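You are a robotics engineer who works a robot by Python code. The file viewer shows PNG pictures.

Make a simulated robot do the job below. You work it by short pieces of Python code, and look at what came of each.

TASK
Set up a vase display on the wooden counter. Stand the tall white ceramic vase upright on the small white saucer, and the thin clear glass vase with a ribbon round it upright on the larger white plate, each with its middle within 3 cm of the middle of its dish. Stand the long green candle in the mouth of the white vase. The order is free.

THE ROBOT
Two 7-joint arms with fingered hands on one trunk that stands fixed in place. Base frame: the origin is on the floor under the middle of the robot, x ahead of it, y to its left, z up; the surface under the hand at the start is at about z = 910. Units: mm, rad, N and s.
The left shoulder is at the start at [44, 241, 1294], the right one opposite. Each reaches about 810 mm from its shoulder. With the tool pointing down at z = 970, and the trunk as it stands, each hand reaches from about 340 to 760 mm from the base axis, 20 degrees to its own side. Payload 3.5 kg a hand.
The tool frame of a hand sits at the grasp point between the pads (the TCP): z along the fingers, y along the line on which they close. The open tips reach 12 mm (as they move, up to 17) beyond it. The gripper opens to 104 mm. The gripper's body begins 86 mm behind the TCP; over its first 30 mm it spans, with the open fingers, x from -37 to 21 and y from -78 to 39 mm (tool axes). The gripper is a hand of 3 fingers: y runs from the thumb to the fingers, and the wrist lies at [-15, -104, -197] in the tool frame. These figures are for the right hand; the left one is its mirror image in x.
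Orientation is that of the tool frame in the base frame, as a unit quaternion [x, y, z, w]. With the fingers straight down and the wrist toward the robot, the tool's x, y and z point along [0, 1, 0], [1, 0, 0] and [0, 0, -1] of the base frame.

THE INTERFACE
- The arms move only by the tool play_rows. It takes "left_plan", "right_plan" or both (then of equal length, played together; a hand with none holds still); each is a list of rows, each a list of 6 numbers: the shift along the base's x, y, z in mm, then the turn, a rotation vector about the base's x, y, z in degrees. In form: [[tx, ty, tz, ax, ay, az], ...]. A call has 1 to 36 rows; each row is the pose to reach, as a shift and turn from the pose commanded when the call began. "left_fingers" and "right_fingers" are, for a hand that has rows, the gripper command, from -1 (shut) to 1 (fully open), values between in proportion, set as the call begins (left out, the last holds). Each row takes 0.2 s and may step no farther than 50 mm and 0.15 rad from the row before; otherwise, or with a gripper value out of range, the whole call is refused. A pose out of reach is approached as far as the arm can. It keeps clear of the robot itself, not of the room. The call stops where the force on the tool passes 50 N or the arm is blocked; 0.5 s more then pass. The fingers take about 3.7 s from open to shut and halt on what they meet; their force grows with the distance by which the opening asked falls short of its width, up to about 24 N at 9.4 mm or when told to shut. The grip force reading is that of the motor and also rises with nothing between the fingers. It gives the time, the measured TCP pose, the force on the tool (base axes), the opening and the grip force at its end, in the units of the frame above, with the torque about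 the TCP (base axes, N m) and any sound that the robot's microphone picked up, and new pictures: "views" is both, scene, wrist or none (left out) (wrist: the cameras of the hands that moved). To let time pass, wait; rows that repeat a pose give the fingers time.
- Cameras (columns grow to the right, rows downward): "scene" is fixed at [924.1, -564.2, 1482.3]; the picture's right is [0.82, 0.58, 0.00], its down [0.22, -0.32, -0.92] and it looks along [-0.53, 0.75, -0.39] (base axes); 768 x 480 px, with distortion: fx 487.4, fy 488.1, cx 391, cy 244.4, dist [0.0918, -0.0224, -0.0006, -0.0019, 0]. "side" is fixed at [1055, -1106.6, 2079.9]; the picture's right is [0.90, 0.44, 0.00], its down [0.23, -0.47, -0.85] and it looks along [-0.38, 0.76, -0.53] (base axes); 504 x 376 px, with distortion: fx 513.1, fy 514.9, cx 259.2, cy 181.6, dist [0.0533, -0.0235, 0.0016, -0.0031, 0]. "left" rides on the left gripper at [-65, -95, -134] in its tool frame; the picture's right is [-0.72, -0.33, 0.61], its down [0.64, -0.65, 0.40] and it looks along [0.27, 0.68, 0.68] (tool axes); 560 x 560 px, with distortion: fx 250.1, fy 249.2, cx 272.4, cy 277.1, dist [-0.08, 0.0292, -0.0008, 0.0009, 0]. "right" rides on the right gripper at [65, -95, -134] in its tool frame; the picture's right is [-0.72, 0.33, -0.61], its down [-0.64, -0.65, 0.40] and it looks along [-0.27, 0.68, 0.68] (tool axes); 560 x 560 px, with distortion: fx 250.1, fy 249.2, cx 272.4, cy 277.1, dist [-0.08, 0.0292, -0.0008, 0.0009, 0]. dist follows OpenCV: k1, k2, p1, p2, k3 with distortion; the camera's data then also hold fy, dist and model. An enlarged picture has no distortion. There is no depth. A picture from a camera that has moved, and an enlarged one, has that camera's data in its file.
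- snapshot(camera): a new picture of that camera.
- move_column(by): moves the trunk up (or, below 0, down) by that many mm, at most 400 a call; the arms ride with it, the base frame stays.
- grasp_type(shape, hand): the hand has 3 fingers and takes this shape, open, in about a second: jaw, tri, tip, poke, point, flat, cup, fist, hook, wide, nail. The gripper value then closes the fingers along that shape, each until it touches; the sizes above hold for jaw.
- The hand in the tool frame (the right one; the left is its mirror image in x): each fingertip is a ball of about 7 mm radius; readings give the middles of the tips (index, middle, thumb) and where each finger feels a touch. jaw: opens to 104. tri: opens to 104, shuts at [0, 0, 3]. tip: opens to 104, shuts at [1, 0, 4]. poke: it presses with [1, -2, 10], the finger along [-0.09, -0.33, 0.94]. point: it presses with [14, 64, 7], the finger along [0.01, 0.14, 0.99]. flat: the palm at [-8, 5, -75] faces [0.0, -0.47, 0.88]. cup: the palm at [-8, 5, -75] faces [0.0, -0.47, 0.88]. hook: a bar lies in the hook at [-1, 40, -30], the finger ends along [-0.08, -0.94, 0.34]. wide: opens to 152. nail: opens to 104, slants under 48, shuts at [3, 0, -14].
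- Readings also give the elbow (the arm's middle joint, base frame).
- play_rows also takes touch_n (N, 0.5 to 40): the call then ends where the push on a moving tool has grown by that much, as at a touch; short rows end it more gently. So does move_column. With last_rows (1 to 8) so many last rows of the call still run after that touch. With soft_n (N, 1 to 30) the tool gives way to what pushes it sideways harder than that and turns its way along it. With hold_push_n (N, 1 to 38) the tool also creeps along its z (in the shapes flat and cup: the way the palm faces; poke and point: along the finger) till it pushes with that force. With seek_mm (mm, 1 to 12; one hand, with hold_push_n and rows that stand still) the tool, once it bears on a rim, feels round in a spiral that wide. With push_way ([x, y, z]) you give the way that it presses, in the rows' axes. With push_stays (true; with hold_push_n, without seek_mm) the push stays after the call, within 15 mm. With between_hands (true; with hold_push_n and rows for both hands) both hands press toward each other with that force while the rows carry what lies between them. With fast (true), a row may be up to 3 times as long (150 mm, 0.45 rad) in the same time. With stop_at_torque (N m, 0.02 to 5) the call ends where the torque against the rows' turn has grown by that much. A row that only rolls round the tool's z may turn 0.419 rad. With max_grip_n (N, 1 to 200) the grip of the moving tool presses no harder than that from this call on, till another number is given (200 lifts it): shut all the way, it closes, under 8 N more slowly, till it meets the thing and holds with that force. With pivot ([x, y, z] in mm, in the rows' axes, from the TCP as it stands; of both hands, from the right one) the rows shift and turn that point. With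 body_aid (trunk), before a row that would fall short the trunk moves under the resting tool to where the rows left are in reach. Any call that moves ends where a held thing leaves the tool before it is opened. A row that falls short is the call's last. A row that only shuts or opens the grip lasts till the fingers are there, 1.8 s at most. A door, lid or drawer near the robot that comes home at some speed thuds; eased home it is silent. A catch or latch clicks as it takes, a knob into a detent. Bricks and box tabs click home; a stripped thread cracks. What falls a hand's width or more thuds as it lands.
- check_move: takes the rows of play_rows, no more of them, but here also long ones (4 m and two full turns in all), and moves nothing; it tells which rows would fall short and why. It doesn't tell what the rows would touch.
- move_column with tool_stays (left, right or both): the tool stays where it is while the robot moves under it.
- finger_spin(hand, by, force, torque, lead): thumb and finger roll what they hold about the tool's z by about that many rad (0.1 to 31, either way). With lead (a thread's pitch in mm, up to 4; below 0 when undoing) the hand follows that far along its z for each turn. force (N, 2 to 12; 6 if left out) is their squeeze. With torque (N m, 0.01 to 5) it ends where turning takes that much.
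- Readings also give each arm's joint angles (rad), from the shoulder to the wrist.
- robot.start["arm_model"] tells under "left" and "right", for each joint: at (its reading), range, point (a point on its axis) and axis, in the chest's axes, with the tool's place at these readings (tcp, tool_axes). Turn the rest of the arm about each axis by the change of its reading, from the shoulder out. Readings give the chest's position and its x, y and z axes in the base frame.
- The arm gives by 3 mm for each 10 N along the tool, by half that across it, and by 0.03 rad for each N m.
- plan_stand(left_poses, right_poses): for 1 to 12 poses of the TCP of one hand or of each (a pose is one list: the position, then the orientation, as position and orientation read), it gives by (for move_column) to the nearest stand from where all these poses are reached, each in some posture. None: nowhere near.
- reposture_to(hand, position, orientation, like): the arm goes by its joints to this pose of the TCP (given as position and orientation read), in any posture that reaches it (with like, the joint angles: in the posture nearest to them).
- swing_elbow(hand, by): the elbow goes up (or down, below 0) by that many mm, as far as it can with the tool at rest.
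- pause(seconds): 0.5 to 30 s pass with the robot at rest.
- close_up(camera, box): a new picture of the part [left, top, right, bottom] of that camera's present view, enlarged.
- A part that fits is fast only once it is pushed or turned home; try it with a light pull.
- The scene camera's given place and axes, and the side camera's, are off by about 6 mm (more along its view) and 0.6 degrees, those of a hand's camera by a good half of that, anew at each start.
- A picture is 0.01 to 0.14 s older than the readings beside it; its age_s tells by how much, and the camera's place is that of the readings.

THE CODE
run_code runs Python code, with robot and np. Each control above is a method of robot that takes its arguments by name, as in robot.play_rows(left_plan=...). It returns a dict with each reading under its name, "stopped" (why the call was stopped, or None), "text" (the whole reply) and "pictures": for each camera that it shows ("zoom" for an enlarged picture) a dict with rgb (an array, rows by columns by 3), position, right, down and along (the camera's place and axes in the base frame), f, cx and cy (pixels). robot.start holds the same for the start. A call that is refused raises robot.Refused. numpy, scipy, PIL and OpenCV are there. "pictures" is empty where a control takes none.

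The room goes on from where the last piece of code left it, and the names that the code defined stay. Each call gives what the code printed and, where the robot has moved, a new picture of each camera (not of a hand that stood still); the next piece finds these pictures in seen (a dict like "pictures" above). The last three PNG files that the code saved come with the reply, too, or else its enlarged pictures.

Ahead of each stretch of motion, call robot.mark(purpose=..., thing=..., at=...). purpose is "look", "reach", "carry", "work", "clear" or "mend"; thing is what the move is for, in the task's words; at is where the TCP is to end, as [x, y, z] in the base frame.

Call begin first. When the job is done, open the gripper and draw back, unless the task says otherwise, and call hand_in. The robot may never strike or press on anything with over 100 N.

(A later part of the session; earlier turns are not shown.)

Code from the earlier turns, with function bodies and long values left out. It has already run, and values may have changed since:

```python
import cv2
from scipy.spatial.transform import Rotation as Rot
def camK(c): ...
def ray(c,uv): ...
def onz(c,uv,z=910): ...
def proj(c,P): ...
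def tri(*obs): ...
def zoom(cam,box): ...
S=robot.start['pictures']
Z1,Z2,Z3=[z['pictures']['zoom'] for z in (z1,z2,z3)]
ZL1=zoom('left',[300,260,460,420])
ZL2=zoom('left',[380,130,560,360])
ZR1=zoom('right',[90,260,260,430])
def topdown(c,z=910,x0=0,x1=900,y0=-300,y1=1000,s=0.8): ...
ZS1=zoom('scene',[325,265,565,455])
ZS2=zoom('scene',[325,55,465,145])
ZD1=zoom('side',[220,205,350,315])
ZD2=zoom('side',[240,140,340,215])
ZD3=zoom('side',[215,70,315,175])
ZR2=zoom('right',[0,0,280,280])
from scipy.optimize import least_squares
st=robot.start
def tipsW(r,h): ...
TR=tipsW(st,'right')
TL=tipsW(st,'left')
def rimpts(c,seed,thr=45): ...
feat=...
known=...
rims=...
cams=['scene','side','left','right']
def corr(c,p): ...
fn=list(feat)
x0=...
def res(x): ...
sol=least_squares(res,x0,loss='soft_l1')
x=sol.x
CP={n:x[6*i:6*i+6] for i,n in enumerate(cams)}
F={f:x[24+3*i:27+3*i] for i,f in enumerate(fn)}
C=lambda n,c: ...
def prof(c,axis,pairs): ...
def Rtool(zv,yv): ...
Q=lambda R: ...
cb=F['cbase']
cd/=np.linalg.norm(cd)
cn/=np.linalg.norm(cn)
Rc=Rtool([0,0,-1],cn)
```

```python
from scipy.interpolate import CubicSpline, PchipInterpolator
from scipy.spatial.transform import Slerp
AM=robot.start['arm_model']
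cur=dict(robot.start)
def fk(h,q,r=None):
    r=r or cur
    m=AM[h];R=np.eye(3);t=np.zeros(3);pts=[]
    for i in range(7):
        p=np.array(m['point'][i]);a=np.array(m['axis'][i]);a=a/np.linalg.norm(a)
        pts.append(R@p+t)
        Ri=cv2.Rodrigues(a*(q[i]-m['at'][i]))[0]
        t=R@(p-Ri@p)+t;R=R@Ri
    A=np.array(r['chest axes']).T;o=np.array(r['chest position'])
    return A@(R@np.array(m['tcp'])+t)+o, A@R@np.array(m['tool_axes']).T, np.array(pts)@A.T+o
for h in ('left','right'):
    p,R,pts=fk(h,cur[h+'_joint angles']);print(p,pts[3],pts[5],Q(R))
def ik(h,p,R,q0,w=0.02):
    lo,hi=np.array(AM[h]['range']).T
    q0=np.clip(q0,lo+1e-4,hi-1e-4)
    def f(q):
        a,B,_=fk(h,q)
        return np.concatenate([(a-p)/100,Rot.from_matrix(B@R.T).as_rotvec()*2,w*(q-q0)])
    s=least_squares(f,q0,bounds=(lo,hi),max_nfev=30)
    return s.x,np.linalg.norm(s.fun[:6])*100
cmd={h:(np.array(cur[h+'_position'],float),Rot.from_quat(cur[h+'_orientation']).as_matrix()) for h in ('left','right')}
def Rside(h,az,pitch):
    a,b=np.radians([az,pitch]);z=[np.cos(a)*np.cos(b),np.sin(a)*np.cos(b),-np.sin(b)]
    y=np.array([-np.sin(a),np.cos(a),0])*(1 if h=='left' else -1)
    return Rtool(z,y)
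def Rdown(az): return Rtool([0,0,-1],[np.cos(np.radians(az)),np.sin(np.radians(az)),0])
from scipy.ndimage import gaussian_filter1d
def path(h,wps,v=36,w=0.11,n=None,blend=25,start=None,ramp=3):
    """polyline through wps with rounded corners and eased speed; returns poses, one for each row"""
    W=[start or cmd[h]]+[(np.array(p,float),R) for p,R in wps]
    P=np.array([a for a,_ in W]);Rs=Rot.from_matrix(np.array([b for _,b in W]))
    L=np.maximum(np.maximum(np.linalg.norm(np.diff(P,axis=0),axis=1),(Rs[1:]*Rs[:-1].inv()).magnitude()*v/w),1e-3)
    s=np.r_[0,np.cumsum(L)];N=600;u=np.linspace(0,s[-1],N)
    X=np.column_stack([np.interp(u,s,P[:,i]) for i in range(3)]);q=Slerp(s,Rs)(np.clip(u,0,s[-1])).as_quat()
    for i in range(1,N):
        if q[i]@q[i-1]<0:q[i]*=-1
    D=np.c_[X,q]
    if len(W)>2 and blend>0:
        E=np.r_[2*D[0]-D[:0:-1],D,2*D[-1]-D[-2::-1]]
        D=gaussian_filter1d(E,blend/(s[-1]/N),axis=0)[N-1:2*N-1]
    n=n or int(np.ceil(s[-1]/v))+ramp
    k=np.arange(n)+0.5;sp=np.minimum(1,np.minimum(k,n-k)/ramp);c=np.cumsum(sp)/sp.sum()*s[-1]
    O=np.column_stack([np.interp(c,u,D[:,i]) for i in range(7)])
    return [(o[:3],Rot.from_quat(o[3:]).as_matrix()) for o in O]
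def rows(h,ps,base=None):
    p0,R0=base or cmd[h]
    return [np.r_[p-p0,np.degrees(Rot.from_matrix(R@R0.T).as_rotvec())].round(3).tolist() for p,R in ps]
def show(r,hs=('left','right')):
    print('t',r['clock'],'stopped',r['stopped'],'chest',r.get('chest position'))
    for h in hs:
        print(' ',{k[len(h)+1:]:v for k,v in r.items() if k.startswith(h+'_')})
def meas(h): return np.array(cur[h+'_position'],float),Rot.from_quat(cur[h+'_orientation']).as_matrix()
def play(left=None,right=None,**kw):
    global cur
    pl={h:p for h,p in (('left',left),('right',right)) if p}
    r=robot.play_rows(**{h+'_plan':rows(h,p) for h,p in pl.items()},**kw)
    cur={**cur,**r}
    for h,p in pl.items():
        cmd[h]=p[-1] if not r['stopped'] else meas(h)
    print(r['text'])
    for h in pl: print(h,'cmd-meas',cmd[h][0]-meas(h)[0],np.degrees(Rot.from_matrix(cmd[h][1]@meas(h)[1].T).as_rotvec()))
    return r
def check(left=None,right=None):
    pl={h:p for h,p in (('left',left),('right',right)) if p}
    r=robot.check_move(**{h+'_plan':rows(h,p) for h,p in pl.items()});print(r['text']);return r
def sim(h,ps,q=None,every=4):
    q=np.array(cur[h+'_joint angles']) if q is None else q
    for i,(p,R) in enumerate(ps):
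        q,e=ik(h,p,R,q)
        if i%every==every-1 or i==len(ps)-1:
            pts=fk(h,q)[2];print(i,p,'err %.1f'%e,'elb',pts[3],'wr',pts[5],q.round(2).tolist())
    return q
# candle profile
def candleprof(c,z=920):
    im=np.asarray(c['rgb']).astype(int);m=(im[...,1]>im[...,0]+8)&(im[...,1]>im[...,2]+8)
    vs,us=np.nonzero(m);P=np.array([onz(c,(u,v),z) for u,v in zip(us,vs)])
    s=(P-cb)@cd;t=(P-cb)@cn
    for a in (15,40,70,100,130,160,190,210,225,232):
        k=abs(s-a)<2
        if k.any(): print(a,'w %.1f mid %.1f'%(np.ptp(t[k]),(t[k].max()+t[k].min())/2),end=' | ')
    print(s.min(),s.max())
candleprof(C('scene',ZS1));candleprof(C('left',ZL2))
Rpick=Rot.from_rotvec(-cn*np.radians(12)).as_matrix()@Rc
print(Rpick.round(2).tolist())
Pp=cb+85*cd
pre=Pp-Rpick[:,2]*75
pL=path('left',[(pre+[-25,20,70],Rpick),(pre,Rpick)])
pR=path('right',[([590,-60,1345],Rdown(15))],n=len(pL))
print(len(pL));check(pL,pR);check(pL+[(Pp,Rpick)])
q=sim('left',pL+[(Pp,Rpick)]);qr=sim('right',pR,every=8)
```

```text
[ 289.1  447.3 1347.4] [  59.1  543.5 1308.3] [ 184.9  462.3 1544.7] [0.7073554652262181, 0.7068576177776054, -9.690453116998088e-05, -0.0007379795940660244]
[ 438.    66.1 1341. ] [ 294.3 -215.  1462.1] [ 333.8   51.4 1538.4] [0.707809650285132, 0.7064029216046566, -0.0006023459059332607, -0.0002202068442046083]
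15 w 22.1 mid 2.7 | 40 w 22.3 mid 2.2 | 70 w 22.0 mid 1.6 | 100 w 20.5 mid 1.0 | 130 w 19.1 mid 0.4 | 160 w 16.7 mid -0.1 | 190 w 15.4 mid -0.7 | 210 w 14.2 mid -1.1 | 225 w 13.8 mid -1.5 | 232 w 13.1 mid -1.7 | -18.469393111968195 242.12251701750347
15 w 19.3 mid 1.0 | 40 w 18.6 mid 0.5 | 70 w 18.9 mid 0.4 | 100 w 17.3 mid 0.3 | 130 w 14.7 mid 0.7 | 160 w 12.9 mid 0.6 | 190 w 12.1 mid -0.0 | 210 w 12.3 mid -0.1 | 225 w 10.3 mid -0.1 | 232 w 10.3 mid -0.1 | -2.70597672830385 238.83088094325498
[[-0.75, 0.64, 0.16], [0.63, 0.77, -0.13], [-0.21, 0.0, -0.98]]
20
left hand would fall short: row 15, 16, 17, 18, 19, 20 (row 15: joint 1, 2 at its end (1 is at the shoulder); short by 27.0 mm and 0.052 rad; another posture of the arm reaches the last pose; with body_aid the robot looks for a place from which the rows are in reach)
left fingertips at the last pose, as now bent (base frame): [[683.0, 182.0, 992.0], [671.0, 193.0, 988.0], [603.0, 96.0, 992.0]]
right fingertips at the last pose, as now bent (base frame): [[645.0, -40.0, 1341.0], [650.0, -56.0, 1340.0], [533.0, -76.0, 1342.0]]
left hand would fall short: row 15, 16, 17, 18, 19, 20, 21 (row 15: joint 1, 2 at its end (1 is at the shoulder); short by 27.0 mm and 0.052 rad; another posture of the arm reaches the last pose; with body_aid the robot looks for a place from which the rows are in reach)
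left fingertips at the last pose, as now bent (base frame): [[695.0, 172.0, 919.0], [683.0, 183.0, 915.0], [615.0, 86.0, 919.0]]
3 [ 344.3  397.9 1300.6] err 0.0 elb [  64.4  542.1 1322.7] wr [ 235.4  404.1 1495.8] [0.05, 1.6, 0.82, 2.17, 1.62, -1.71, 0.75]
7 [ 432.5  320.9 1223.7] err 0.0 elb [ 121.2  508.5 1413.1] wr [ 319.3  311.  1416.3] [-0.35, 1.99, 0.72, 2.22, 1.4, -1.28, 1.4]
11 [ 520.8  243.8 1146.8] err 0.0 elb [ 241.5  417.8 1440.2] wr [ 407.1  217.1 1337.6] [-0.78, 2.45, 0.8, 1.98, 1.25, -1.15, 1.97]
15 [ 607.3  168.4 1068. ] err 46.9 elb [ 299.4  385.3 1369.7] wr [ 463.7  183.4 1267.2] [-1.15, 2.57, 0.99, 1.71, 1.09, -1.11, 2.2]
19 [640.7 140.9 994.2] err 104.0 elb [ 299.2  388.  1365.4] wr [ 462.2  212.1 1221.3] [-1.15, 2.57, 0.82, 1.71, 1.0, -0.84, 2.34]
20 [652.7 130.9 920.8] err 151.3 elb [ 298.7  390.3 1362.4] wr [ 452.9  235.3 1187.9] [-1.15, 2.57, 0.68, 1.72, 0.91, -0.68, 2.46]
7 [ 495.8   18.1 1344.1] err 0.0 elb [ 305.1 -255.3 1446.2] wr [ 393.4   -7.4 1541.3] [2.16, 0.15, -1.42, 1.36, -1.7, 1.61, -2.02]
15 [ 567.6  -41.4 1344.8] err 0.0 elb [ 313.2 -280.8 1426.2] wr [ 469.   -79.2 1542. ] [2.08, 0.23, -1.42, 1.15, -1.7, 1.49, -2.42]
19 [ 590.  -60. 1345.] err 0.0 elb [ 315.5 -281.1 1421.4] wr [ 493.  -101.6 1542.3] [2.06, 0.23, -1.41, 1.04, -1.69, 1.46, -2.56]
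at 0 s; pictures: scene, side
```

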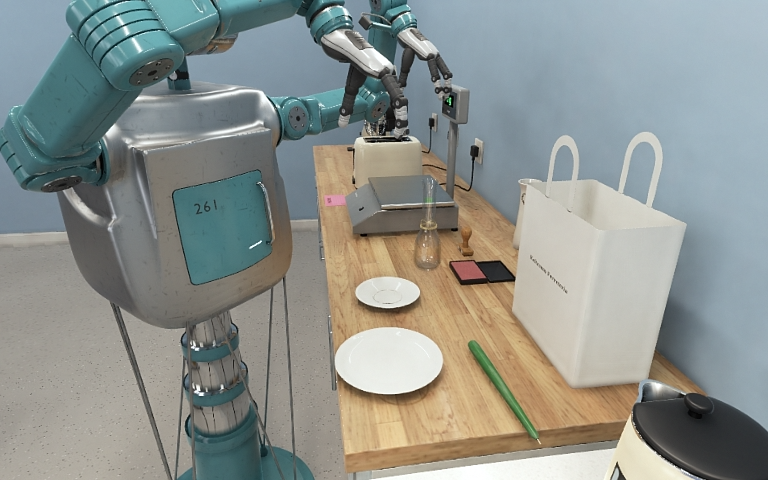

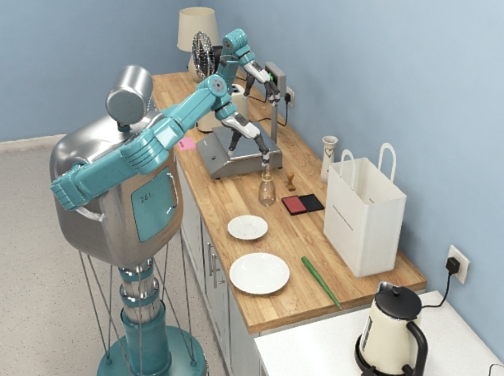

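```python
def postures(h,p,R,n=40,seed=0):
    rng=np.random.default_rng(seed);lo,hi=np.array(AM[h]['range']).T;out=[]
    for i in range(n):
        q=rng.uniform(lo,hi);q[1]=rng.uniform(-.3,1.4)
        for k in range(2): q,e=ik(h,np.array(p,float),R,q,w=0.005)
        if e<1: out.append((np.minimum(q-lo,hi-q).min(),q))
    return out
keys={'pick':(Pp,Rpick),'hand':([590,-60,1100],Rside('left',-60,-12)),
'glass-60':([320,454,1090],Rside('left',-60,25)),'glass-90':([320,454,1090],Rside('left',-90,25)),'glass-30':([320,454,1090],Rside('left',-30,25)),
'plate':([485,48,1095],Rside('left',-60,25)),'white':([478,726,1055],Rside('left',35,20)),'saucer':([336,250,1060],Rside('left',-65,20))}
for k,(p,R) in keys.items():
    o=postures('left',p,R);print(k,len(o),fk('left',o[0][1])[2][5] if o else '')
    for sg in (-1,1):
        oo=sorted([a for a in o if np.sign(a[1][5])==sg],key=lambda a:fk('left',a[1])[2][3][2])
        for m,q in [oo[i] for i in sorted(set(np.linspace(0,len(oo)-1,4).astype(int)))] if oo else []:
            print('   m %.2f'%m,q.round(2).tolist(),'elb',fk('left',q)[2][3])
```

```text
pick 24 [ 542.9   86.5 1110.6]
   m 0.16 [0.87, -0.24, -0.16, 0.84, -0.58, -1.25, 1.29] elb [ 274.4  165.2 1111.2]
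   m 0.00 [0.88, -0.4, 0.22, 0.84, -0.91, -1.13, 1.15] elb [ 266.6  129.3 1120.3]
   m 0.41 [1.01, 0.01, -0.84, 0.84, 0.02, -1.34, 1.6] elb [ 300.   223.7 1131.5]
   m 0.48 [1.47, 0.08, -2.04, 0.84, 1.01, -1.09, 2.06] elb [ 340.6  238.3 1230. ]
   m 0.15 [0.87, -0.26, -0.13, 0.84, 2.53, 1.24, -1.87] elb [ 273.5  161.5 1111.6]
   m 0.06 [0.87, -0.34, 0.07, 0.84, 2.36, 1.18, -1.94] elb [ 269.   143.  1115.2]
   m 0.16 [1.19, 0.11, -1.33, 0.84, -2.71, 1.29, -1.32] elb [ 320.2  245.6 1168. ]
   m 0.05 [1.62, -0.05, -2.51, 0.84, -1.71, 0.88, -0.99] elb [ 344.1  208.  1265.2]
hand 30 [ 404.7   52.1 1044.2]
   m 0.00 [0.38, -0.14, -0.48, 1.42, -1.3, -0.11, 3.0] elb [ 159.8  185.  1018.6]
   m 0.16 [0.34, -0.24, -0.36, 1.42, -0.0, -0.02, 1.58] elb [ 148.   160.7 1019.9]
   m 0.04 [0.55, 0.08, -0.82, 1.42, -1.29, -0.4, -2.96] elb [ 201.   243.6 1033.6]
   m 0.48 [1.11, 0.27, -1.68, 1.42, -0.92, -0.98, -2.52] elb [ 300.   293.6 1139.1]
   m 0.23 [0.37, -0.17, -0.44, 1.42, 1.91, 0.08, -0.25] elb [ 155.9  177.5 1018.6]
   m 0.00 [0.34, -0.24, -0.35, 1.42, -2.86, 0.02, -1.85] elb [ 147.4  159.2 1020.1]
   m 0.35 [0.44, -0.05, -0.61, 1.42, 1.8, 0.23, 0.04] elb [ 175.2  210.4 1021.4]
   m 0.67 [1.05, 0.27, -1.59, 1.42, 2.18, 0.93, 0.58] elb [ 291.6  294.4 1126.2]
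glass-60 28 [ 137.   562.1 1159.7]
   m 0.41 [-0.08, 0.31, 1.18, 2.01, 1.48, -1.6, 0.4] elb [  12.7  357.4 1014.9]
   m 0.50 [-0.6, 0.56, 1.01, 2.01, 1.82, -1.03, 0.35] elb [ -95.1  420.9 1092.7]
   m 0.27 [-0.88, 0.7, 0.98, 2.01, 2.07, -0.77, 0.22] elb [-121.   453.9 1154.1]
   m 0.47 [0.1, 2.1, -1.27, 2.01, -1.88, -0.96, -1.64] elb [  48.1  515.8 1420.9]
   m 0.27 [-0.13, 0.32, 1.16, 2.01, -1.63, 1.55, -2.74] elb [   2.   362.1 1018.3]
   m 0.00 [2.16, 2.39, -2.16, 2.01, -0.95, 0.68, -3.0] elb [-124.7  465.1 1178.3]
   m 0.50 [0.9, 2.06, -1.7, 2.01, 0.82, 0.61, 1.79] elb [ -44.6  520.9 1368.4]
   m 0.36 [-0.36, 2.21, -1.07, 2.01, 1.46, 1.25, 1.43] elb [ 122.9  498.8 1431.7]
glass-90 35 [ 215.6  639.1 1159.7]
   m 0.00 [0.17, 0.54, 1.04, 1.56, 1.6, -2.01, 0.14] elb [  84.3  417.7 1049.9]
   m 0.58 [-0.42, 0.89, 0.8, 1.56, 2.17, -1.43, -0.05] elb [ -19.1  489.4 1131. ]
   m 0.23 [-0.92, 1.15, 0.84, 1.56, 2.62, -1.16, -0.34] elb [ -32.8  524.9 1219.5]
   m 0.37 [-0.16, 1.96, -0.87, 1.56, -2.49, -1.22, -1.22] elb [  83.5  528.7 1380.3]
   m 0.00 [0.17, 0.54, 1.04, 1.56, -1.54, 2.01, -3.0] elb [  84.4  417.7 1049.8]
   m 0.00 [-1.15, 1.22, 0.93, 1.56, -0.36, 1.11, 2.68] elb [ -27.3  532.3 1248.2]
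   m 0.07 [2.0, 0.66, 2.22, 1.56, 1.48, 1.94, 1.54] elb [ 260.4  444.2 1355.2]
   m 0.21 [2.53, 0.98, 2.36, 1.56, 1.0, 1.45, 1.71] elb [ 154.9  503.5 1396.7]
glass-30 31 [ 107.5  456.1 1159.6]
   m 0.10 [0.05, -0.09, 1.29, 2.42, 1.01, -1.51, 0.58] elb [ 48.1 241.7 989.9]
   m 0.10 [-0.82, 0.38, 0.91, 2.42, 0.98, -0.6, 1.21] elb [-155.2  374.9 1108.2]
   m 0.00 [-1.15, 0.61, 0.9, 2.42, 0.48, -0.32, 1.89] elb [-169.   433.2 1195.5]
   m 0.10 [2.81, 0.92, 2.06, 2.42, -1.05, -1.35, -2.08] elb [ 119.8  497.3 1436.1]
   m 0.10 [-0.22, 0.01, 1.14, 2.42, -2.08, 1.24, -2.41] elb [ -29.2  271.1 1000.5]
   m 0.00 [1.92, 2.49, -2.24, 2.42, -2.86, 0.29, -1.02] elb [-166.9  443.2 1212.6]
   m 0.10 [2.16, 0.61, 2.25, 2.42, 2.28, 1.84, 1.4] elb [ 256.9  431.5 1394.8]
   m 0.00 [2.97, 0.97, 1.98, 2.42, 2.08, 1.25, 1.0] elb [  91.   504.9 1434.6]
plate 17 [ 302.   156.1 1164.7]
   m 0.25 [0.14, 0.01, -0.34, 2.26, 0.03, -1.1, 1.3] elb [ 94.2 233.6 994.2]
   m 0.09 [0.06, -0.31, -0.16, 2.26, 0.07, -1.12, 0.91] elb [  71.1  144.1 1007.2]
   m 0.25 [0.41, 0.47, -0.71, 2.26, -0.04, -1.1, 1.94] elb [ 158.8  361.1 1039.3]
   m 0.00 [1.75, 0.62, -2.21, 2.26, -0.11, -1.21, -3.0] elb [ 302.9  398.5 1304.2]
white 32 [ 382.   531.2 1108.2]
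   m 0.78 [0.43, 0.38, 0.57, 1.39, -0.75, -0.88, 2.19] elb [ 164.   367.6 1044.9]
   m 0.45 [0.82, 0.05, 1.15, 1.39, -0.92, -0.47, 1.61] elb [ 257.6  282.  1081.7]
   m 0.38 [1.2, -0.02, 1.65, 1.39, -0.33, -0.18, 0.5] elb [ 316.7  264.6 1162.5]
   m 0.05 [1.82, 0.34, 2.52, 1.39, 0.89, -0.64, -1.69] elb [ 323.   357.  1319.1]
   m 0.49 [0.44, 0.36, 0.6, 1.39, 2.38, 0.87, -0.97] elb [ 168.   362.7 1044.4]
   m 0.45 [0.82, 0.05, 1.16, 1.39, 2.23, 0.46, -1.54] elb [ 258.7  281.4 1082.7]
   m 0.00 [1.32, 0.0, 1.81, 1.39, -2.86, 0.18, 2.87] elb [ 328.9  270.  1193.2]
   m 0.03 [-1.12, 2.33, -0.07, 1.39, -2.52, 1.02, 0.92] elb [ 246.2  461.5 1342.7]
saucer 31 [ 160.8  378.5 1113.2]
   m 0.07 [-0.21, -0.22, 0.8, 2.44, 1.22, -1.45, 0.37] elb [-17.3 194.9 999.9]
   m 0.07 [-0.83, 0.74, 0.39, 2.44, 1.16, -0.28, 0.93] elb [-107.3  453.8 1139.1]
   m 0.07 [-0.99, 1.0, 0.38, 2.44, -0.19, -0.1, 2.38] elb [ -77.8  500.2 1193.7]
   m 0.07 [0.68, 1.7, -1.61, 2.44, -1.31, -0.63, -2.58] elb [  36.9  544.  1301.7]
   m 0.07 [-0.38, -0.02, 0.65, 2.44, -1.87, 1.18, -2.68] elb [ -66.5  251.5 1011.1]
   m 0.07 [1.31, 1.74, -2.18, 2.44, 1.85, 0.53, 0.51] elb [  14.1  542.7 1285.7]
   m 0.00 [2.97, 1.38, 2.32, 2.44, 1.83, 0.78, 0.62] elb [  71.6  541.6 1322.2]
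   m 0.00 [2.66, 1.3, 2.57, 2.44, 1.83, 0.89, 0.66] elb [  98.8  536.2 1335.8]
at 0 s; pictures: none, as the robot has not moved
```

```python
q0=np.array(cur['left_joint angles'])
qg,e=ik('left',pre,Rpick,np.array([1.2,0.15,-1.35,0.43,-1.4,1.82]),w=0.005);print(qg.round(2).tolist(),e)
for a in np.linspace(0,1,11):
    p,R,pts=fk('left',q0+(qg-q0)*a);f=p+R@[0,74,5]
    print('%.1f'%a,p,'finger d %.0f'%((f[0]+f[1])/2**.5),'wr',pts[5],'elb',pts[3],'cam',p+R@[-65,-95,-134])
import itertools
for via,az,tl in [((360,400,1240),0,0),((400,400,1240),-15,0),((400,330,1150),0,0),((420,330,1150),-20,0),((450,300,1150),0,0),((450,330,1200),0,25),((480,300,1120),10,20)]:
    Rv=Rdown(az);Rv=Rot.from_rotvec(-Rv[:,0]*np.radians(tl)).as_matrix()@Rv
    pL=path('left',[(via,Rv),(pre,Rpick)])
    print(via,az,tl,len(pL),robot.check_move(left_plan=rows('left',pL+[(Pp,Rpick)]))['text'].split('\n')[0][:200])
```

```text
Traceback (most recent call last):
  File "code10", line 2, in <module>
    qg,e=ik('left',pre,Rpick,np.array([1.2,0.15,-1.35,0.43,-1.4,1.82]),w=0.005);print(qg.round(2).tolist(),e)
         ~~^^^^^^^^^^^^^^^^^^^^^^^^^^^^^^^^^^^^^^^^^^^^^^^^^^^^^^^^^^^^^^^^^^^^
  File "code8", line 19, in ik
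    q0=np.clip(q0,lo+1e-4,hi-1e-4)
ValueError: operands could not be broadcast together with shapes (6,) (7,) (7,)
at 0 s; pictures: none, as the robot has not moved
```

```python
q0=np.array(cur['left_joint angles'])
qg,e=ik('left',pre,Rpick,np.array([1.2,0.2,-1.3,1.1,0.4,-1.5,1.8]),w=0.005);print(qg.round(2).tolist(),e)
for a in np.linspace(0,1,11):
    p,R,pts=fk('left',q0+(qg-q0)*a);f=p+R@[0,74,5]
    print('%.1f'%a,p,'finger d %.0f'%((f[0]+f[1])/2**.5),'wr',pts[5],'elb',pts[3],'cam',p+R@[-65,-95,-134])
for via,az,tl in [((360,400,1240),0,0),((400,400,1240),-15,0),((400,330,1150),0,0),((420,330,1150),-20,0),((450,300,1150),0,0),((450,330,1200),0,25),((480,300,1120),10,20)]:
    Rv=Rdown(az);Rv=Rot.from_rotvec(-Rv[:,0]*np.radians(tl)).as_matrix()@Rv
    pL=path('left',[(via,Rv),(pre,Rpick)])
    print(via,az,tl,len(pL),robot.check_move(left_plan=rows('left',pL+[(Pp,Rpick)]))['text'].split('\n')[0][:200])
```

```text
[1.24, 0.23, -1.24, 1.14, 0.46, -1.52, 1.78] 0.00016313616622420853
0.0 [ 289.1  447.3 1347.4] finger d 573 wr [ 184.9  462.3 1544.7] elb [  59.1  543.5 1308.3] cam [ 194.2  382.2 1481.4]
0.1 [ 327.2  468.6 1304.1] finger d 623 wr [ 225.5  507.2 1499.5] elb [  71.7  542.  1268.5] cam [ 250.3  418.3 1455. ]
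0.2 [ 369.2  476.  1251.2] finger d 662 wr [ 272.8  533.6 1444.6] elb [  91.8  534.1 1231.4] cam [ 311.2  443.3 1414.8]
0.3 [ 413.4  465.7 1193. ] finger d 686 wr [ 325.6  536.8 1386.1] elb [ 118.3  519.7 1199.1] cam [ 374.7  449.5 1364.6]
0.4 [ 456.8  437.2 1134.9] finger d 695 wr [ 380.6  515.3 1330.2] elb [ 149.6  498.9 1173.3] cam [ 437.4  432.3 1310.4]
0.5 [ 496.6  393.5 1081.9] finger d 690 wr [ 433.2  470.5 1282.1] elb [ 183.8  472.4 1155.4] cam [ 494.4  391.8 1258.5]
0.6 [ 530.9  340.1 1037.6] finger d 675 wr [ 478.2  406.8 1244.5] elb [ 218.6  440.8 1146. ] cam [ 541.5  332.3 1213.8]
0.7 [ 560.   283.9 1004.7] finger d 658 wr [ 511.3  330.3 1218. ] elb [ 251.9  405.1 1145.1] cam [ 575.8  260.8 1179.1]
0.8 [586.  230.6 985. ] finger d 643 wr [ 530.5  248.5 1200.9] elb [ 281.6  366.5 1152.2] cam [ 596.8  185.1 1155.3]
0.9 [612.1 183.2 980.6] finger d 633 wr [ 536.1  168.7 1190.4] elb [ 306.1  326.1 1166.2] cam [ 606.3  111.8 1142.1]
1.0 [640.7 140.9 994.2] finger d 626 wr [ 531.    96.5 1183.9] elb [ 324.2  285.  1185.7] cam [ 607.2   45.1 1138.7]
(360, 400, 1240) 0 0 20 every row is in reach
(400, 400, 1240) -15 0 20 every row is in reach
(400, 330, 1150) 0 0 20 every row is in reach
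(420, 330, 1150) -20 0 22 every row is in reach
(450, 300, 1150) 0 0 20 left hand would fall short: row 16, 17, 18, 19, 20, 21 (row 16: joint 1, 2 at its end (1 is at the shoulder); short by 28.0 mm and 0.087 rad; another posture of the arm reaches the last pose; with bod
(450, 330, 1200) 0 25 20 every row is in reach
(480, 300, 1120) 10 20 20 every row is in reach
at 0 s; pictures: scene, side
```

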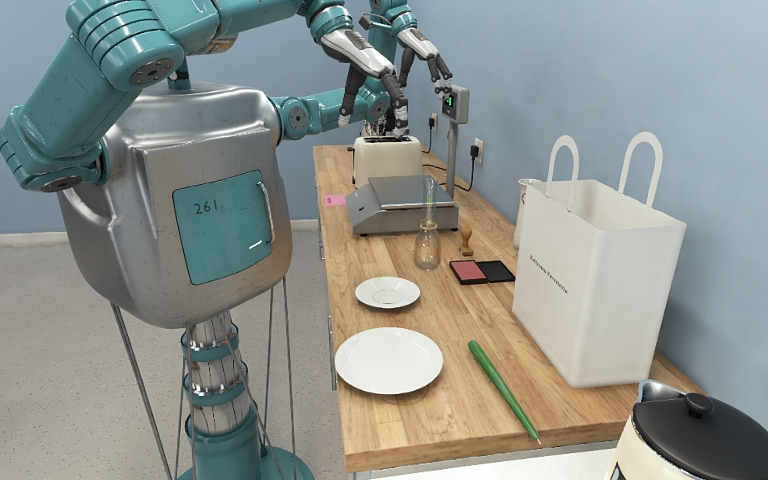

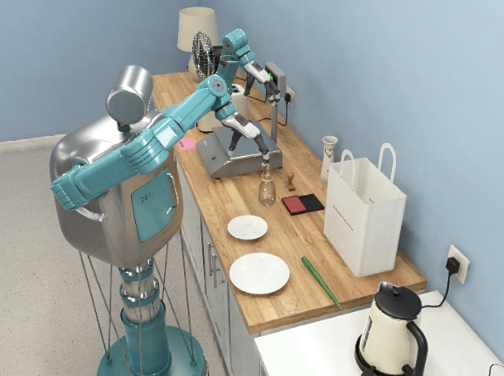

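```python
def segd(a,b,c,d):
    A=np.linspace(a,b,25);B=np.linspace(c,d,25)
    return np.linalg.norm(A[:,None]-B[None],axis=-1).min()
G0=np.array([320.,454.]);W0=np.array([478.,726.]);SA=np.array([336.,250.3]);PL=np.array([485.3,47.6])
def simc(h,ps,obs,q=None,every=3):
    q=np.array(cur[h+'_joint angles']) if q is None else q
    for i,(p,R) in enumerate(ps):
        q,e=ik(h,p,R,q);pts=fk(h,q)[2]
        cam=p+R@[-65 if h=='left' else 65,-95,-134]
        cl=[[round(segd(a,b,*o)) for a,b in ((pts[1],pts[3]),(pts[3],pts[5]),(pts[5],cam))] for o in obs]
        if i%every==every-1 or i==len(ps)-1: print(i,p,'e%.0f'%e,'elb',pts[3].round(),'wr',pts[5].round(),q.round(2).tolist(),cl)
    return q
oG=(np.r_[G0,910],np.r_[G0,1146])
for via,az,tl in [((390,400,1240),-5,0),((450,330,1200),5,20)]:
    Rv=Rdown(az);Rv=Rot.from_rotvec(-Rv[:,0]*np.radians(tl)).as_matrix()@Rv
    pL=path('left',[(via,Rv),(pre,Rpick)],blend=40)
    print(via,len(pL),robot.check_move(left_plan=rows('left',pL+[(Pp,Rpick)]))['text'].split('\n')[0][:200])
    q=simc('left',pL,[oG],every=2)
r=robot.check_move(left_plan=rows('left',pL));print({k:v for k,v in r.items() if k!='pictures'})
for az in (-15,0):
    pR=path('right',[([590,-50,1345],Rdown(az)),([590,-50,1235],Rdown(az))]);sim('right',pR,every=40)
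```

```text
(390, 400, 1240) 20 every row is in reach
1 [ 304.2  439.2 1332.4] e0 elb [  61.  544. 1303.] wr [ 200.  456. 1530.] [0.16, 1.53, 0.92, 2.03, 1.71, -1.91, 0.44] [[306, 315, 348]]
3 [ 345.6  420.1 1287.8] e0 elb [  64.  544. 1295.] wr [ 242.  440. 1485.] [0.06, 1.51, 0.81, 2.1, 1.63, -1.71, 0.45] [[301, 295, 300]]
5 [ 389.6  394.7 1241.3] e0 elb [  70.  543. 1313.] wr [ 285.  416. 1438.] [-0.07, 1.59, 0.67, 2.13, 1.55, -1.45, 0.55] [[304, 271, 260]]
7 [ 430.7  357.7 1200.1] e0 elb [  95.  532. 1363.] wr [ 322.  372. 1395.] [-0.28, 1.8, 0.61, 2.16, 1.42, -1.17, 0.87] [[310, 251, 250]]
9 [ 470.8  316.6 1160.8] e0 elb [ 151.  501. 1407.] wr [ 358.  320. 1354.] [-0.54, 2.05, 0.64, 2.14, 1.26, -1.02, 1.31] [[304, 239, 251]]
11 [ 510.7  275.2 1121.6] e0 elb [ 218.  456. 1418.] wr [ 396.  267. 1314.] [-0.78, 2.29, 0.72, 2.04, 1.13, -1.0, 1.7] [[285, 237, 262]]
13 [ 550.7  233.9 1082.4] e0 elb [ 275.  403. 1404.] wr [ 436.  215. 1273.] [-0.98, 2.51, 0.79, 1.86, 1.1, -1.03, 1.97] [[265, 242, 295]]
15 [ 590.7  192.6 1043.2] e27 elb [ 299.  387. 1367.] wr [ 459.  195. 1241.] [-1.15, 2.57, 0.9, 1.73, 1.04, -1.04, 2.11] [[232, 223, 309]]
17 [ 627.4  154.7 1007.2] e83 elb [ 299.  388. 1366.] wr [ 462.  208. 1225.] [-1.15, 2.57, 0.83, 1.71, 1.01, -0.88, 2.28] [[231, 216, 294]]
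19 [640.7 140.9 994.2] e104 elb [ 299.  388. 1365.] wr [ 462.  212. 1221.] [-1.15, 2.57, 0.82, 1.71, 1.0, -0.84, 2.34] [[230, 214, 290]]
(450, 330, 1200) 20 every row is in reach
1 [ 304.   435.3 1334.8] e0 elb [  61.  544. 1301.] wr [ 193.  450. 1529.] [0.17, 1.52, 0.93, 2.06, 1.7, -1.91, 0.48] [[305, 314, 350]]
3 [ 345.1  405.7 1296.9] e0 elb [  64.  543. 1284.] wr [ 217.  417. 1480.] [0.1, 1.47, 0.84, 2.22, 1.55, -1.71, 0.6] [[297, 292, 308]]
5 [ 389.8  373.4 1255.6] e0 elb [  66.  543. 1285.] wr [ 245.  380. 1426.] [-0.01, 1.49, 0.69, 2.35, 1.33, -1.46, 0.77] [[296, 267, 272]]
7 [ 434.   340.5 1214.2] e0 elb [  81.  539. 1333.] wr [ 275.  342. 1371.] [-0.21, 1.68, 0.56, 2.4, 1.04, -1.18, 1.11] [[305, 243, 250]]
9 [ 475.3  304.5 1172.5] e0 elb [ 145.  508. 1394.] wr [ 315.  296. 1328.] [-0.55, 2.0, 0.63, 2.35, 0.79, -1.09, 1.61] [[300, 230, 241]]
11 [ 514.4  266.2 1130.5] e0 elb [ 222.  457. 1409.] wr [ 362.  245. 1293.] [-0.82, 2.28, 0.75, 2.19, 0.78, -1.14, 1.95] [[277, 230, 259]]
13 [ 553.2  227.7 1088.6] e0 elb [ 280.  403. 1394.] wr [ 412.  197. 1260.] [-1.02, 2.51, 0.83, 1.96, 0.87, -1.16, 2.13] [[256, 236, 296]]
15 [ 592.1  189.1 1046.6] e30 elb [ 299.  387. 1367.] wr [ 447.  188. 1237.] [-1.15, 2.57, 0.9, 1.78, 0.92, -1.08, 2.19] [[232, 222, 308]]
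17 [ 627.7  153.8 1008.1] e84 elb [ 299.  388. 1366.] wr [ 459.  207. 1225.] [-1.15, 2.57, 0.83, 1.72, 0.98, -0.89, 2.3] [[231, 216, 295]]
19 [640.7 140.9 994.2] e104 elb [ 299.  388. 1365.] wr [ 462.  212. 1221.] [-1.15, 2.57, 0.82, 1.71, 1.0, -0.84, 2.34] [[230, 214, 290]]
{'stopped': None, 'text': 'every row is in reach\nleft fingertips at the last pose, as now bent (base frame): [[683.0, 182.0, 992.0], [671.0, 193.0, 988.0], [603.0, 96.0, 992.0]]', 'every row is in reach': '', 'left fingertips at the last pose, as now bent (base frame)': [[683.0, 182.0, 992.0], [671.0, 193.0, 988.0], [603.0, 96.0, 992.0]]}
11 [ 590.  -50. 1235.] err 0.0 elb [ 329.2 -266.5 1392.2] wr [ 485.2  -37.5 1432.3] [1.98, 0.18, -1.63, 1.25, -1.88, 1.52, -1.83]
11 [ 590.  -50. 1235.] err 0.0 elb [ 329.  -291.7 1382.4] wr [ 485.5  -65.1 1432.3] [1.94, 0.27, -1.57, 1.31, -1.87, 1.4, -2.07]
at 0 s; pictures: scene, side
```

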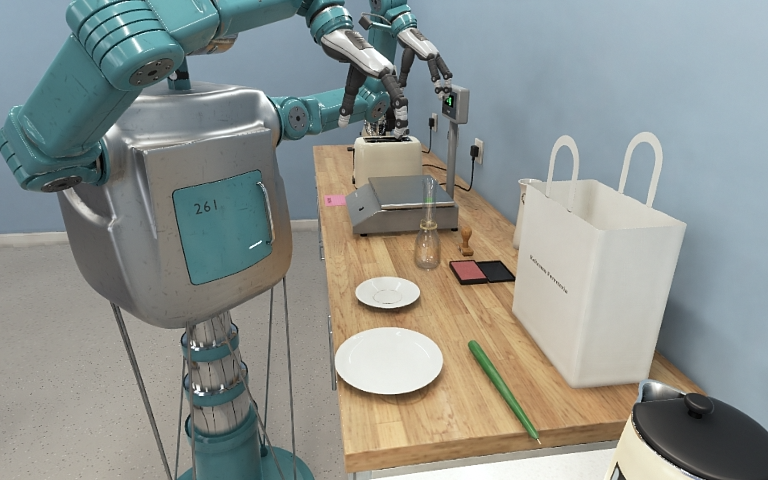

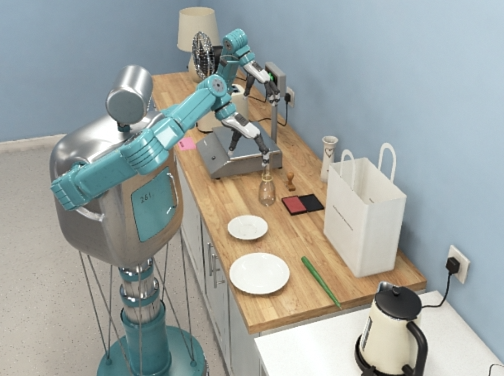

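```python
def ik_el(h,p,R,q0,ez):
    lo,hi=np.array(AM[h]['range']).T
    def f(q):
        a,B,pts=fk(h,q)
        return np.r_[(a-p)/100,Rot.from_matrix(B@R.T).as_rotvec()*2,(pts[3][2]-ez)/2000]
    s=least_squares(f,np.clip(q0,lo+1e-3,hi-1e-3),bounds=(lo,hi));return s.x,np.linalg.norm(s.fun[:6])*100
for via,az,ez in [((450,300,1200),20,1320),((490,260,1130),30,1310)]:
    qv,e=ik_el('left',np.array(via,float),Rdown(az),np.array([1.6,1.,-1.,2,1.3,-1.3,1.1]),ez);print(via,qv.round(2).tolist(),e)
    for a in np.linspace(0,1,7):
        p,R,pts=fk('left',q0+(qv-q0)*a);f=p+R@[0,74,5]
        print('%.1f'%a,p,'finger d %.0f'%((f[0]+f[1])/2**.5),'wr',pts[5],'elb',pts[3],'cam',p+R@[-65,-95,-134],round(segd(pts[3],pts[5],*oG)))
    pL=path('left',[(pre+[-30,25,30],Rpick),(pre,Rpick)],start=(np.array(via,float),Rdown(az)))
    simc('left',pL+[(Pp,Rpick)],[oG],q=qv)
```

```text
(450, 300, 1200) [1.77, 1.13, -1.34, 2.17, 1.18, -1.69, 1.31] 4.836805007765954e-11
0.0 [ 289.1  447.3 1347.4] finger d 573 wr [ 184.9  462.3 1544.7] elb [  59.1  543.5 1308.3] cam [ 194.2  382.2 1481.4] 320
0.2 [ 319.   440.9 1311.7] finger d 595 wr [ 220.1  461.8 1511.2] elb [  72.3  542.9 1288.1] cam [ 237.3  377.8 1455. ] 296
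0.3 [ 352.   420.6 1279. ] finger d 607 wr [ 257.7  445.6 1480.3] elb [  94.3  539.5 1273.6] cam [ 280.1  360.  1428.6] 265
0.5 [ 384.3  389.2 1252. ] finger d 609 wr [ 293.   413.4 1454.7] elb [ 122.   533.1 1268.4] cam [ 318.7  328.  1404.2] 235
0.7 [ 412.3  352.8 1230.7] finger d 605 wr [ 321.   369.4 1434.2] elb [ 151.3  524.1 1274.4] cam [ 349.3  286.1 1381.6] 213
0.8 [ 434.   320.  1213.7] finger d 598 wr [ 338.8  321.2 1416.1] elb [ 177.6  513.3 1292.1] cam [ 370.1  242.2 1358.9] 204
1.0 [ 450.  300. 1200.] finger d 597 wr [ 346.7  278.5 1397.2] elb [ 196.7  501.7 1320. ] cam [ 383.   206.4 1334. ] 211
2 [ 481.6  273.6 1165.4] e0 elb [ 229.  481. 1308.] wr [ 376.  248. 1361.] [1.7, 1.0, -1.4, 2.1, 1.05, -1.67, 1.48] [[188, 184, 303]]
5 [ 544.8  220.9 1096.2] e0 elb [ 286.  422. 1276.] wr [ 436.  186. 1289.] [1.56, 0.74, -1.48, 1.85, 0.85, -1.63, 1.77] [[138, 138, 325]]
8 [ 608.2  168.  1027.3] e0 elb [ 324.  343. 1239.] wr [ 498.  125. 1217.] [1.44, 0.44, -1.52, 1.43, 0.72, -1.54, 1.95] [[145, 145, 381]]
11 [640.7 140.9 994.2] e0 elb [ 335.  292. 1224.] wr [ 531.   97. 1184.] [1.4, 0.26, -1.54, 1.14, 0.69, -1.43, 1.93] [[180, 180, 417]]
12 [652.7 130.9 920.8] e0 elb [ 329.  249. 1190.] wr [ 543.   87. 1111.] [1.29, 0.12, -1.58, 0.84, 0.64, -1.23, 1.92] [[210, 210, 430]]
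(490, 260, 1130) [1.72, 0.91, -1.55, 2.05, 1.01, -1.67, 1.62] 3.956069758663882e-13
0.0 [ 289.1  447.3 1347.4] finger d 573 wr [ 184.9  462.3 1544.7] elb [  59.1  543.5 1308.3] cam [ 194.2  382.2 1481.4] 320
0.2 [ 328.3  442.8 1295.8] finger d 605 wr [ 234.5  470.6 1497. ] elb [  77.   542.1 1277.1] cam [ 254.9  384.4 1445.5] 284
0.3 [ 371.6  415.5 1247.2] finger d 619 wr [ 287.9  451.9 1451.4] elb [ 107.9  534.9 1254.1] cam [ 315.8  364.  1406.7] 237
0.5 [ 412.8  370.4 1206.5] finger d 618 wr [ 336.8  405.9 1413.9] elb [ 147.   522.1 1244.4] cam [ 369.2  319.1 1369.9] 192
0.7 [ 446.   319.1 1174.3] finger d 607 wr [ 371.9  341.3 1384.2] elb [ 188.1  504.6 1250.7] cam [ 407.7  258.4 1335.7] 163
0.8 [ 470.4  277.3 1148.7] finger d 598 wr [ 389.2  273.6 1357. ] elb [ 224.7  483.8 1273.3] cam [ 429.6  197.8 1301.1] 157
1.0 [ 490.  260. 1130.] finger d 602 wr [ 392.   220.9 1327.2] elb [ 251.1  461.9 1310. ] cam [ 440.2  156.2 1264. ] 175
2 [ 522.7  234.5 1101.3] e0 elb [ 278.  435. 1295.] wr [ 421.  194. 1297.] [1.65, 0.79, -1.57, 1.92, 0.93, -1.64, 1.75] [[157, 157, 317]]
5 [ 588.1  183.5 1043.9] e0 elb [ 318.  367. 1261.] wr [ 480.  141. 1235.] [1.52, 0.52, -1.6, 1.57, 0.8, -1.55, 1.95] [[144, 144, 363]]
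8 [637.3 143.8 997.6] e0 elb [ 336.  298. 1235.] wr [ 528.   99. 1187.] [1.45, 0.28, -1.61, 1.18, 0.75, -1.41, 1.96] [[180, 180, 413]]
10 [652.7 130.9 920.8] e0 elb [ 331.  248. 1196.] wr [ 543.   87. 1111.] [1.32, 0.12, -1.65, 0.84, 0.7, -1.21, 1.94] [[212, 212, 430]]
at 0 s; pictures: none, as the robot has not moved
```

```python
for via,Rv,ez in [((560,195,1070),Rdown(42),1330),((580,175,1060),Rpick,1330),(pre,Rpick,1290)]:
    qv,e=ik_el('left',np.array(via,float),Rv,np.array([1.7,.6,-1.8,1.7,1.,-1.4,1.8]),ez);print(via,qv.round(2).tolist(),e)
    for a in np.linspace(0,1,7):
        p,R,pts=fk('left',q0+(qv-q0)*a);f=p+R@[0,74,5]
        print('%.1f'%a,p,'finger d %.0f'%((f[0]+f[1])/2**.5),'wr',pts[5],'elb',pts[3],'cam',p+R@[-65,-95,-134],round(segd(pts[3],pts[5],*oG)))
```

```text
(560, 195, 1070) [1.8, 0.5, -1.89, 1.62, 1.08, -1.52, 1.91] 3.348112672043292e-13
0.0 [ 289.1  447.3 1347.4] finger d 573 wr [ 184.9  462.3 1544.7] elb [  59.1  543.5 1308.3] cam [ 194.2  382.2 1481.4] 320
0.2 [ 343.9  439.  1277.8] finger d 613 wr [ 255.8  494.7 1475.7] elb [  86.3  539.3 1257.7] cam [ 278.   402.2 1437.5] 264
0.3 [ 405.8  387.8 1212. ] finger d 620 wr [ 338.4  471.6 1408.1] elb [ 135.1  521.6 1222.6] cam [ 368.4  376.5 1384.3] 188
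0.5 [ 458.3  305.8 1158.5] finger d 597 wr [ 412.6  394.2 1358.7] elb [ 195.   491.4 1212.2] cam [ 445.9  300.4 1334.6] 125
0.7 [ 492.4  224.  1114.6] finger d 566 wr [ 457.4  287.4 1326.2] elb [ 252.7  451.8 1229.6] cam [ 493.2  198.7 1289.4] 106
0.8 [ 518.8  179.2 1078.9] finger d 561 wr [ 470.6  189.6 1297.1] elb [ 296.8  407.3 1271.2] cam [ 514.   114.1 1243.1] 136
1.0 [ 560.  195. 1070.] finger d 608 wr [ 472.3  136.4 1267.2] elb [ 319.6  362.1 1330. ] cam [ 532.9   83.1 1204. ] 206
(580, 175, 1060) [1.81, 0.47, -1.95, 1.62, 1.04, -1.41, 2.2] 4.2863262493656616e-13
0.0 [ 289.1  447.3 1347.4] finger d 573 wr [ 184.9  462.3 1544.7] elb [  59.1  543.5 1308.3] cam [ 194.2  382.2 1481.4] 320
0.2 [ 349.7  436.7 1276.8] finger d 617 wr [ 258.6  494.8 1472.6] elb [  87.1  539.  1256.1] cam [ 284.9  402.1 1437.4] 262
0.3 [ 417.2  381.3 1209.6] finger d 625 wr [ 343.5  468.6 1401.9] elb [ 137.2  520.3 1220. ] cam [ 381.5  375.4 1382.5] 183
0.5 [ 473.5  293.3 1154.3] finger d 600 wr [ 417.7  386.2 1349.9] elb [ 198.4  488.4 1209.6] cam [ 462.8  296.2 1330.6] 119
0.7 [ 508.9  205.8 1107.9] finger d 566 wr [ 459.9  275.4 1314.8] elb [ 256.9  447.  1227.6] cam [ 510.5  191.8 1284. ] 102
0.8 [ 536.2  158.4 1069.6] finger d 559 wr [ 469.6  178.  1282.2] elb [ 300.8  400.8 1270.2] cam [ 529.7  107.4 1238.6] 136
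1.0 [ 580.  175. 1060.] finger d 608 wr [ 470.3  130.6 1249.8] elb [ 322.8  354.4 1330. ] cam [ 546.5   79.2 1204.6] 209
[640.7 140.9 994.2] [1.67, 0.2, -2.06, 1.14, 1.09, -1.2, 2.12] 1.0548461382033868e-09
0.0 [ 289.1  447.3 1347.4] finger d 573 wr [ 184.9  462.3 1544.7] elb [  59.1  543.5 1308.3] cam [ 194.2  382.2 1481.4] 320
0.2 [ 363.6  440.9 1261.6] finger d 629 wr [ 275.8  518.7 1452. ] elb [  91.4  536.3 1242.4] cam [ 302.6  423.1 1426.4] 248
0.3 [ 444.1  375.6 1170.9] finger d 635 wr [ 380.8  493.2 1350.3] elb [ 148.5  508.4 1195.1] cam [ 420.7  399.  1344.4] 144
0.5 [ 504.4  266.1 1090.5] finger d 594 wr [ 469.9  390.9 1272.9] elb [ 216.7  462.1 1177.5] cam [ 516.7  300.2 1263.4] 67
0.7 [ 535.5  163.  1022.8] finger d 545 wr [ 515.8  256.7 1224.9] elb [ 279.7  403.1 1192.1] cam [ 565.6  171.8 1196.6] 80
0.8 [567.8 118.4 976.4] finger d 549 wr [ 524.5  147.5 1193.9] elb [ 324.6  339.2 1232.9] cam [ 582.7   77.  1147.5] 144
1.0 [640.7 140.9 994.2] finger d 626 wr [ 531.    96.5 1183.9] elb [ 345.1  276.7 1290. ] cam [ 607.2   45.1 1138.7] 230
at 0 s; pictures: none, as the robot has not moved
```

```python
via=np.array([505.,245,1120]);Rv=Rdown(32)
qv,e=ik_el('left',via,Rv,np.array([1.72,.9,-1.55,2.0,1.,-1.67,1.62]),1325);print(qv.round(2).tolist(),e)
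robot.mark(purpose='reach',thing='long green candle',at=Pp.round().tolist())
r=robot.reposture_to(hand='left',position=via.tolist(),orientation=Q(Rv),like=qv.tolist())
cur={**cur,**r};cmd['left']=(via,Rv);print(r['text'])
```

```text
[1.8, 0.83, -1.68, 1.98, 1.03, -1.62, 1.7] 5.54753595728696e-10
clock: 4.5
left_position: [504.4, 244.3, 1119.1]
left_orientation: [0.485, 0.874, -0.001, 0.001]
left_ft_force: [-0.3, -0.8, -0.7]
left_torque: [-0.02, -0.01, -0.02]
left_finger_gap: 103.8
left_grip_force: 0.1
left_shape: jaw
left_fingertips: [[-5.7, 58.4, 2.7], [11.5, 59.1, 4.1], [1.1, -58.1, 1.6]]
left_joint angles: [1.815, 0.829, -1.712, 1.977, 1.037, -1.597, 1.705]
left_elbow: [265.6, 442.0, 1326.0]
right_position: [437.1, 66.5, 1343.8]
right_orientation: [0.707, 0.707, 0.0, 0.0]
right_ft_force: [-0.9, -0.1, 0.4]
right_torque: [-0.01, 0.01, 0.02]
right_finger_gap: 103.6
right_grip_force: 0.0
right_shape: jaw
right_fingertips: [[5.8, 58.0, 2.1], [-11.1, 58.6, 3.8], [0.3, -59.2, 1.8]]
right_joint angles: [2.218, 0.012, -1.414, 1.417, -1.66, 1.716, -1.749]
right_elbow: [296.8, -219.2, 1461.8]
trunk travel left (down, up): [-389.0, 365.0]
chest position: [23.8, 0.9, 1294.5]
chest axes: [[0.9978, 0.0, -0.0667], [0.0, 1.0, 0.0], [0.0667, 0.0, 0.9978]]
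at 5 s; pictures: scene, left, side
```

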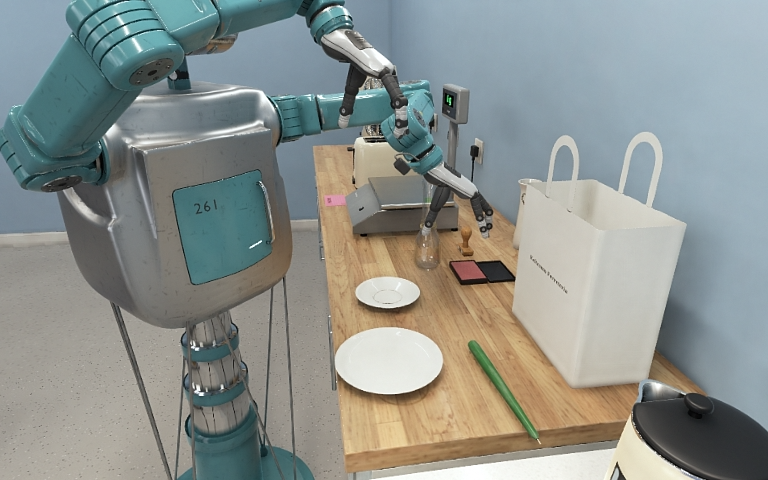

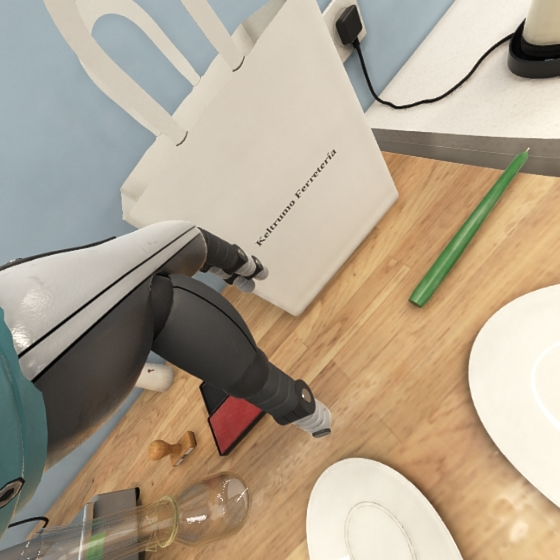

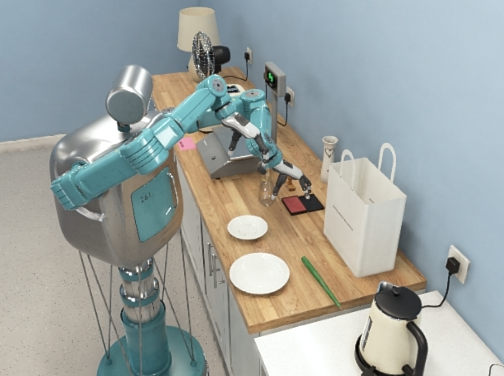

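```python
R00=Rdown(0)
CPt={h:np.r_[R00.T@CP[h][:3],R00.T@CP[h][3:]] for h in ('left','right')}
def CH(h,c):
    R=meas(h)[1];return corr(c,np.r_[R@CPt[h][:3],R@CPt[h][3:]])
L1=CH('left',seen['left']);L1raw=seen['left']
print(proj(L1,[cb,F['wick'],F['sring'],F['gring'],F['stamp']]),proj(L1raw,[cb,F['wick']]))
pre=Pp-Rpick[:,2]*55
pL=path('left',[(pre+[-25,20,35],Rpick),(pre,Rpick)],v=30,blend=20)
pR=path('right',[([590,-50,1295],Rdown(-5))],n=len(pL))
c=check(pL+[(Pp,Rpick)],pR+pR[-1:])
if 'every row is in reach' in c['text']:
    r=play(pL,pR,left_fingers=0.0,right_fingers=0.1)
```

```text
[[414.2 303.1]
 [528.  147.5]
 [378.1 547.6]
 [165.6 520.3]
 [157.3 450.1]] [[414.7 299.1]
 [529.2 143.5]]
every row is in reach
left fingertips at the last pose, as now bent (base frame): [[695.0, 171.0, 919.0], [683.0, 183.0, 915.0], [615.0, 85.0, 919.0]]
right fingertips at the last pose, as now bent (base frame): [[648.0, -50.0, 1291.0], [648.0, -67.0, 1290.0], [531.0, -46.0, 1292.0]]
clock: 7.0
left_position: [644.6, 138.9, 972.5]
left_orientation: [0.338, 0.935, -0.034, 0.099]
left_ft_force: [-0.5, -0.7, -0.3]
left_torque: [0.01, 0.01, -0.04]
left_finger_gap: 50.7
left_grip_force: 0.0
left_shape: jaw
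left_fingertips: [[-6.1, 32.2, 4.2], [11.5, 33.0, 3.6], [0.2, -34.7, 3.1]]
left_joint angles: [1.454, 0.223, -1.73, 1.068, 0.805, -1.312, 2.0]
left_elbow: [336.5, 277.8, 1238.0]
right_position: [589.9, -50.7, 1293.3]
right_orientation: [0.738, 0.675, -0.001, 0.001]
right_ft_force: [-0.2, -0.1, 0.1]
right_torque: [-0.01, 0.02, 0.0]
right_finger_gap: 56.5
right_grip_force: 0.1
right_shape: jaw
right_fingertips: [[6.3, 35.0, 4.3], [-11.6, 36.5, 4.1], [0.4, -37.6, 2.7]]
right_joint angles: [2.04, 0.194, -1.546, 1.168, -1.81, 1.504, -2.086]
right_elbow: [320.3, -271.1, 1413.5]
left joints allow a turn about the tool's z of: [1.222, -0.524]
right joints allow a turn about the tool's z of: [0.873, -0.698]
trunk travel left (down, up): [-389.0, 365.0]
chest position: [24.6, -0.2, 1295.9]
chest axes: [[0.9978, 0.0, -0.0665], [0.0, 1.0, 0.0], [0.0665, 0.0, 0.9978]]
left cmd-meas [-0.7 -0.6  2.1] [-0.1  0.1 -0.1]
right cmd-meas [0.1 0.7 1.7] [ 0.2 -0.   0.1]
at 7 s; pictures: scene, right, left, side
```

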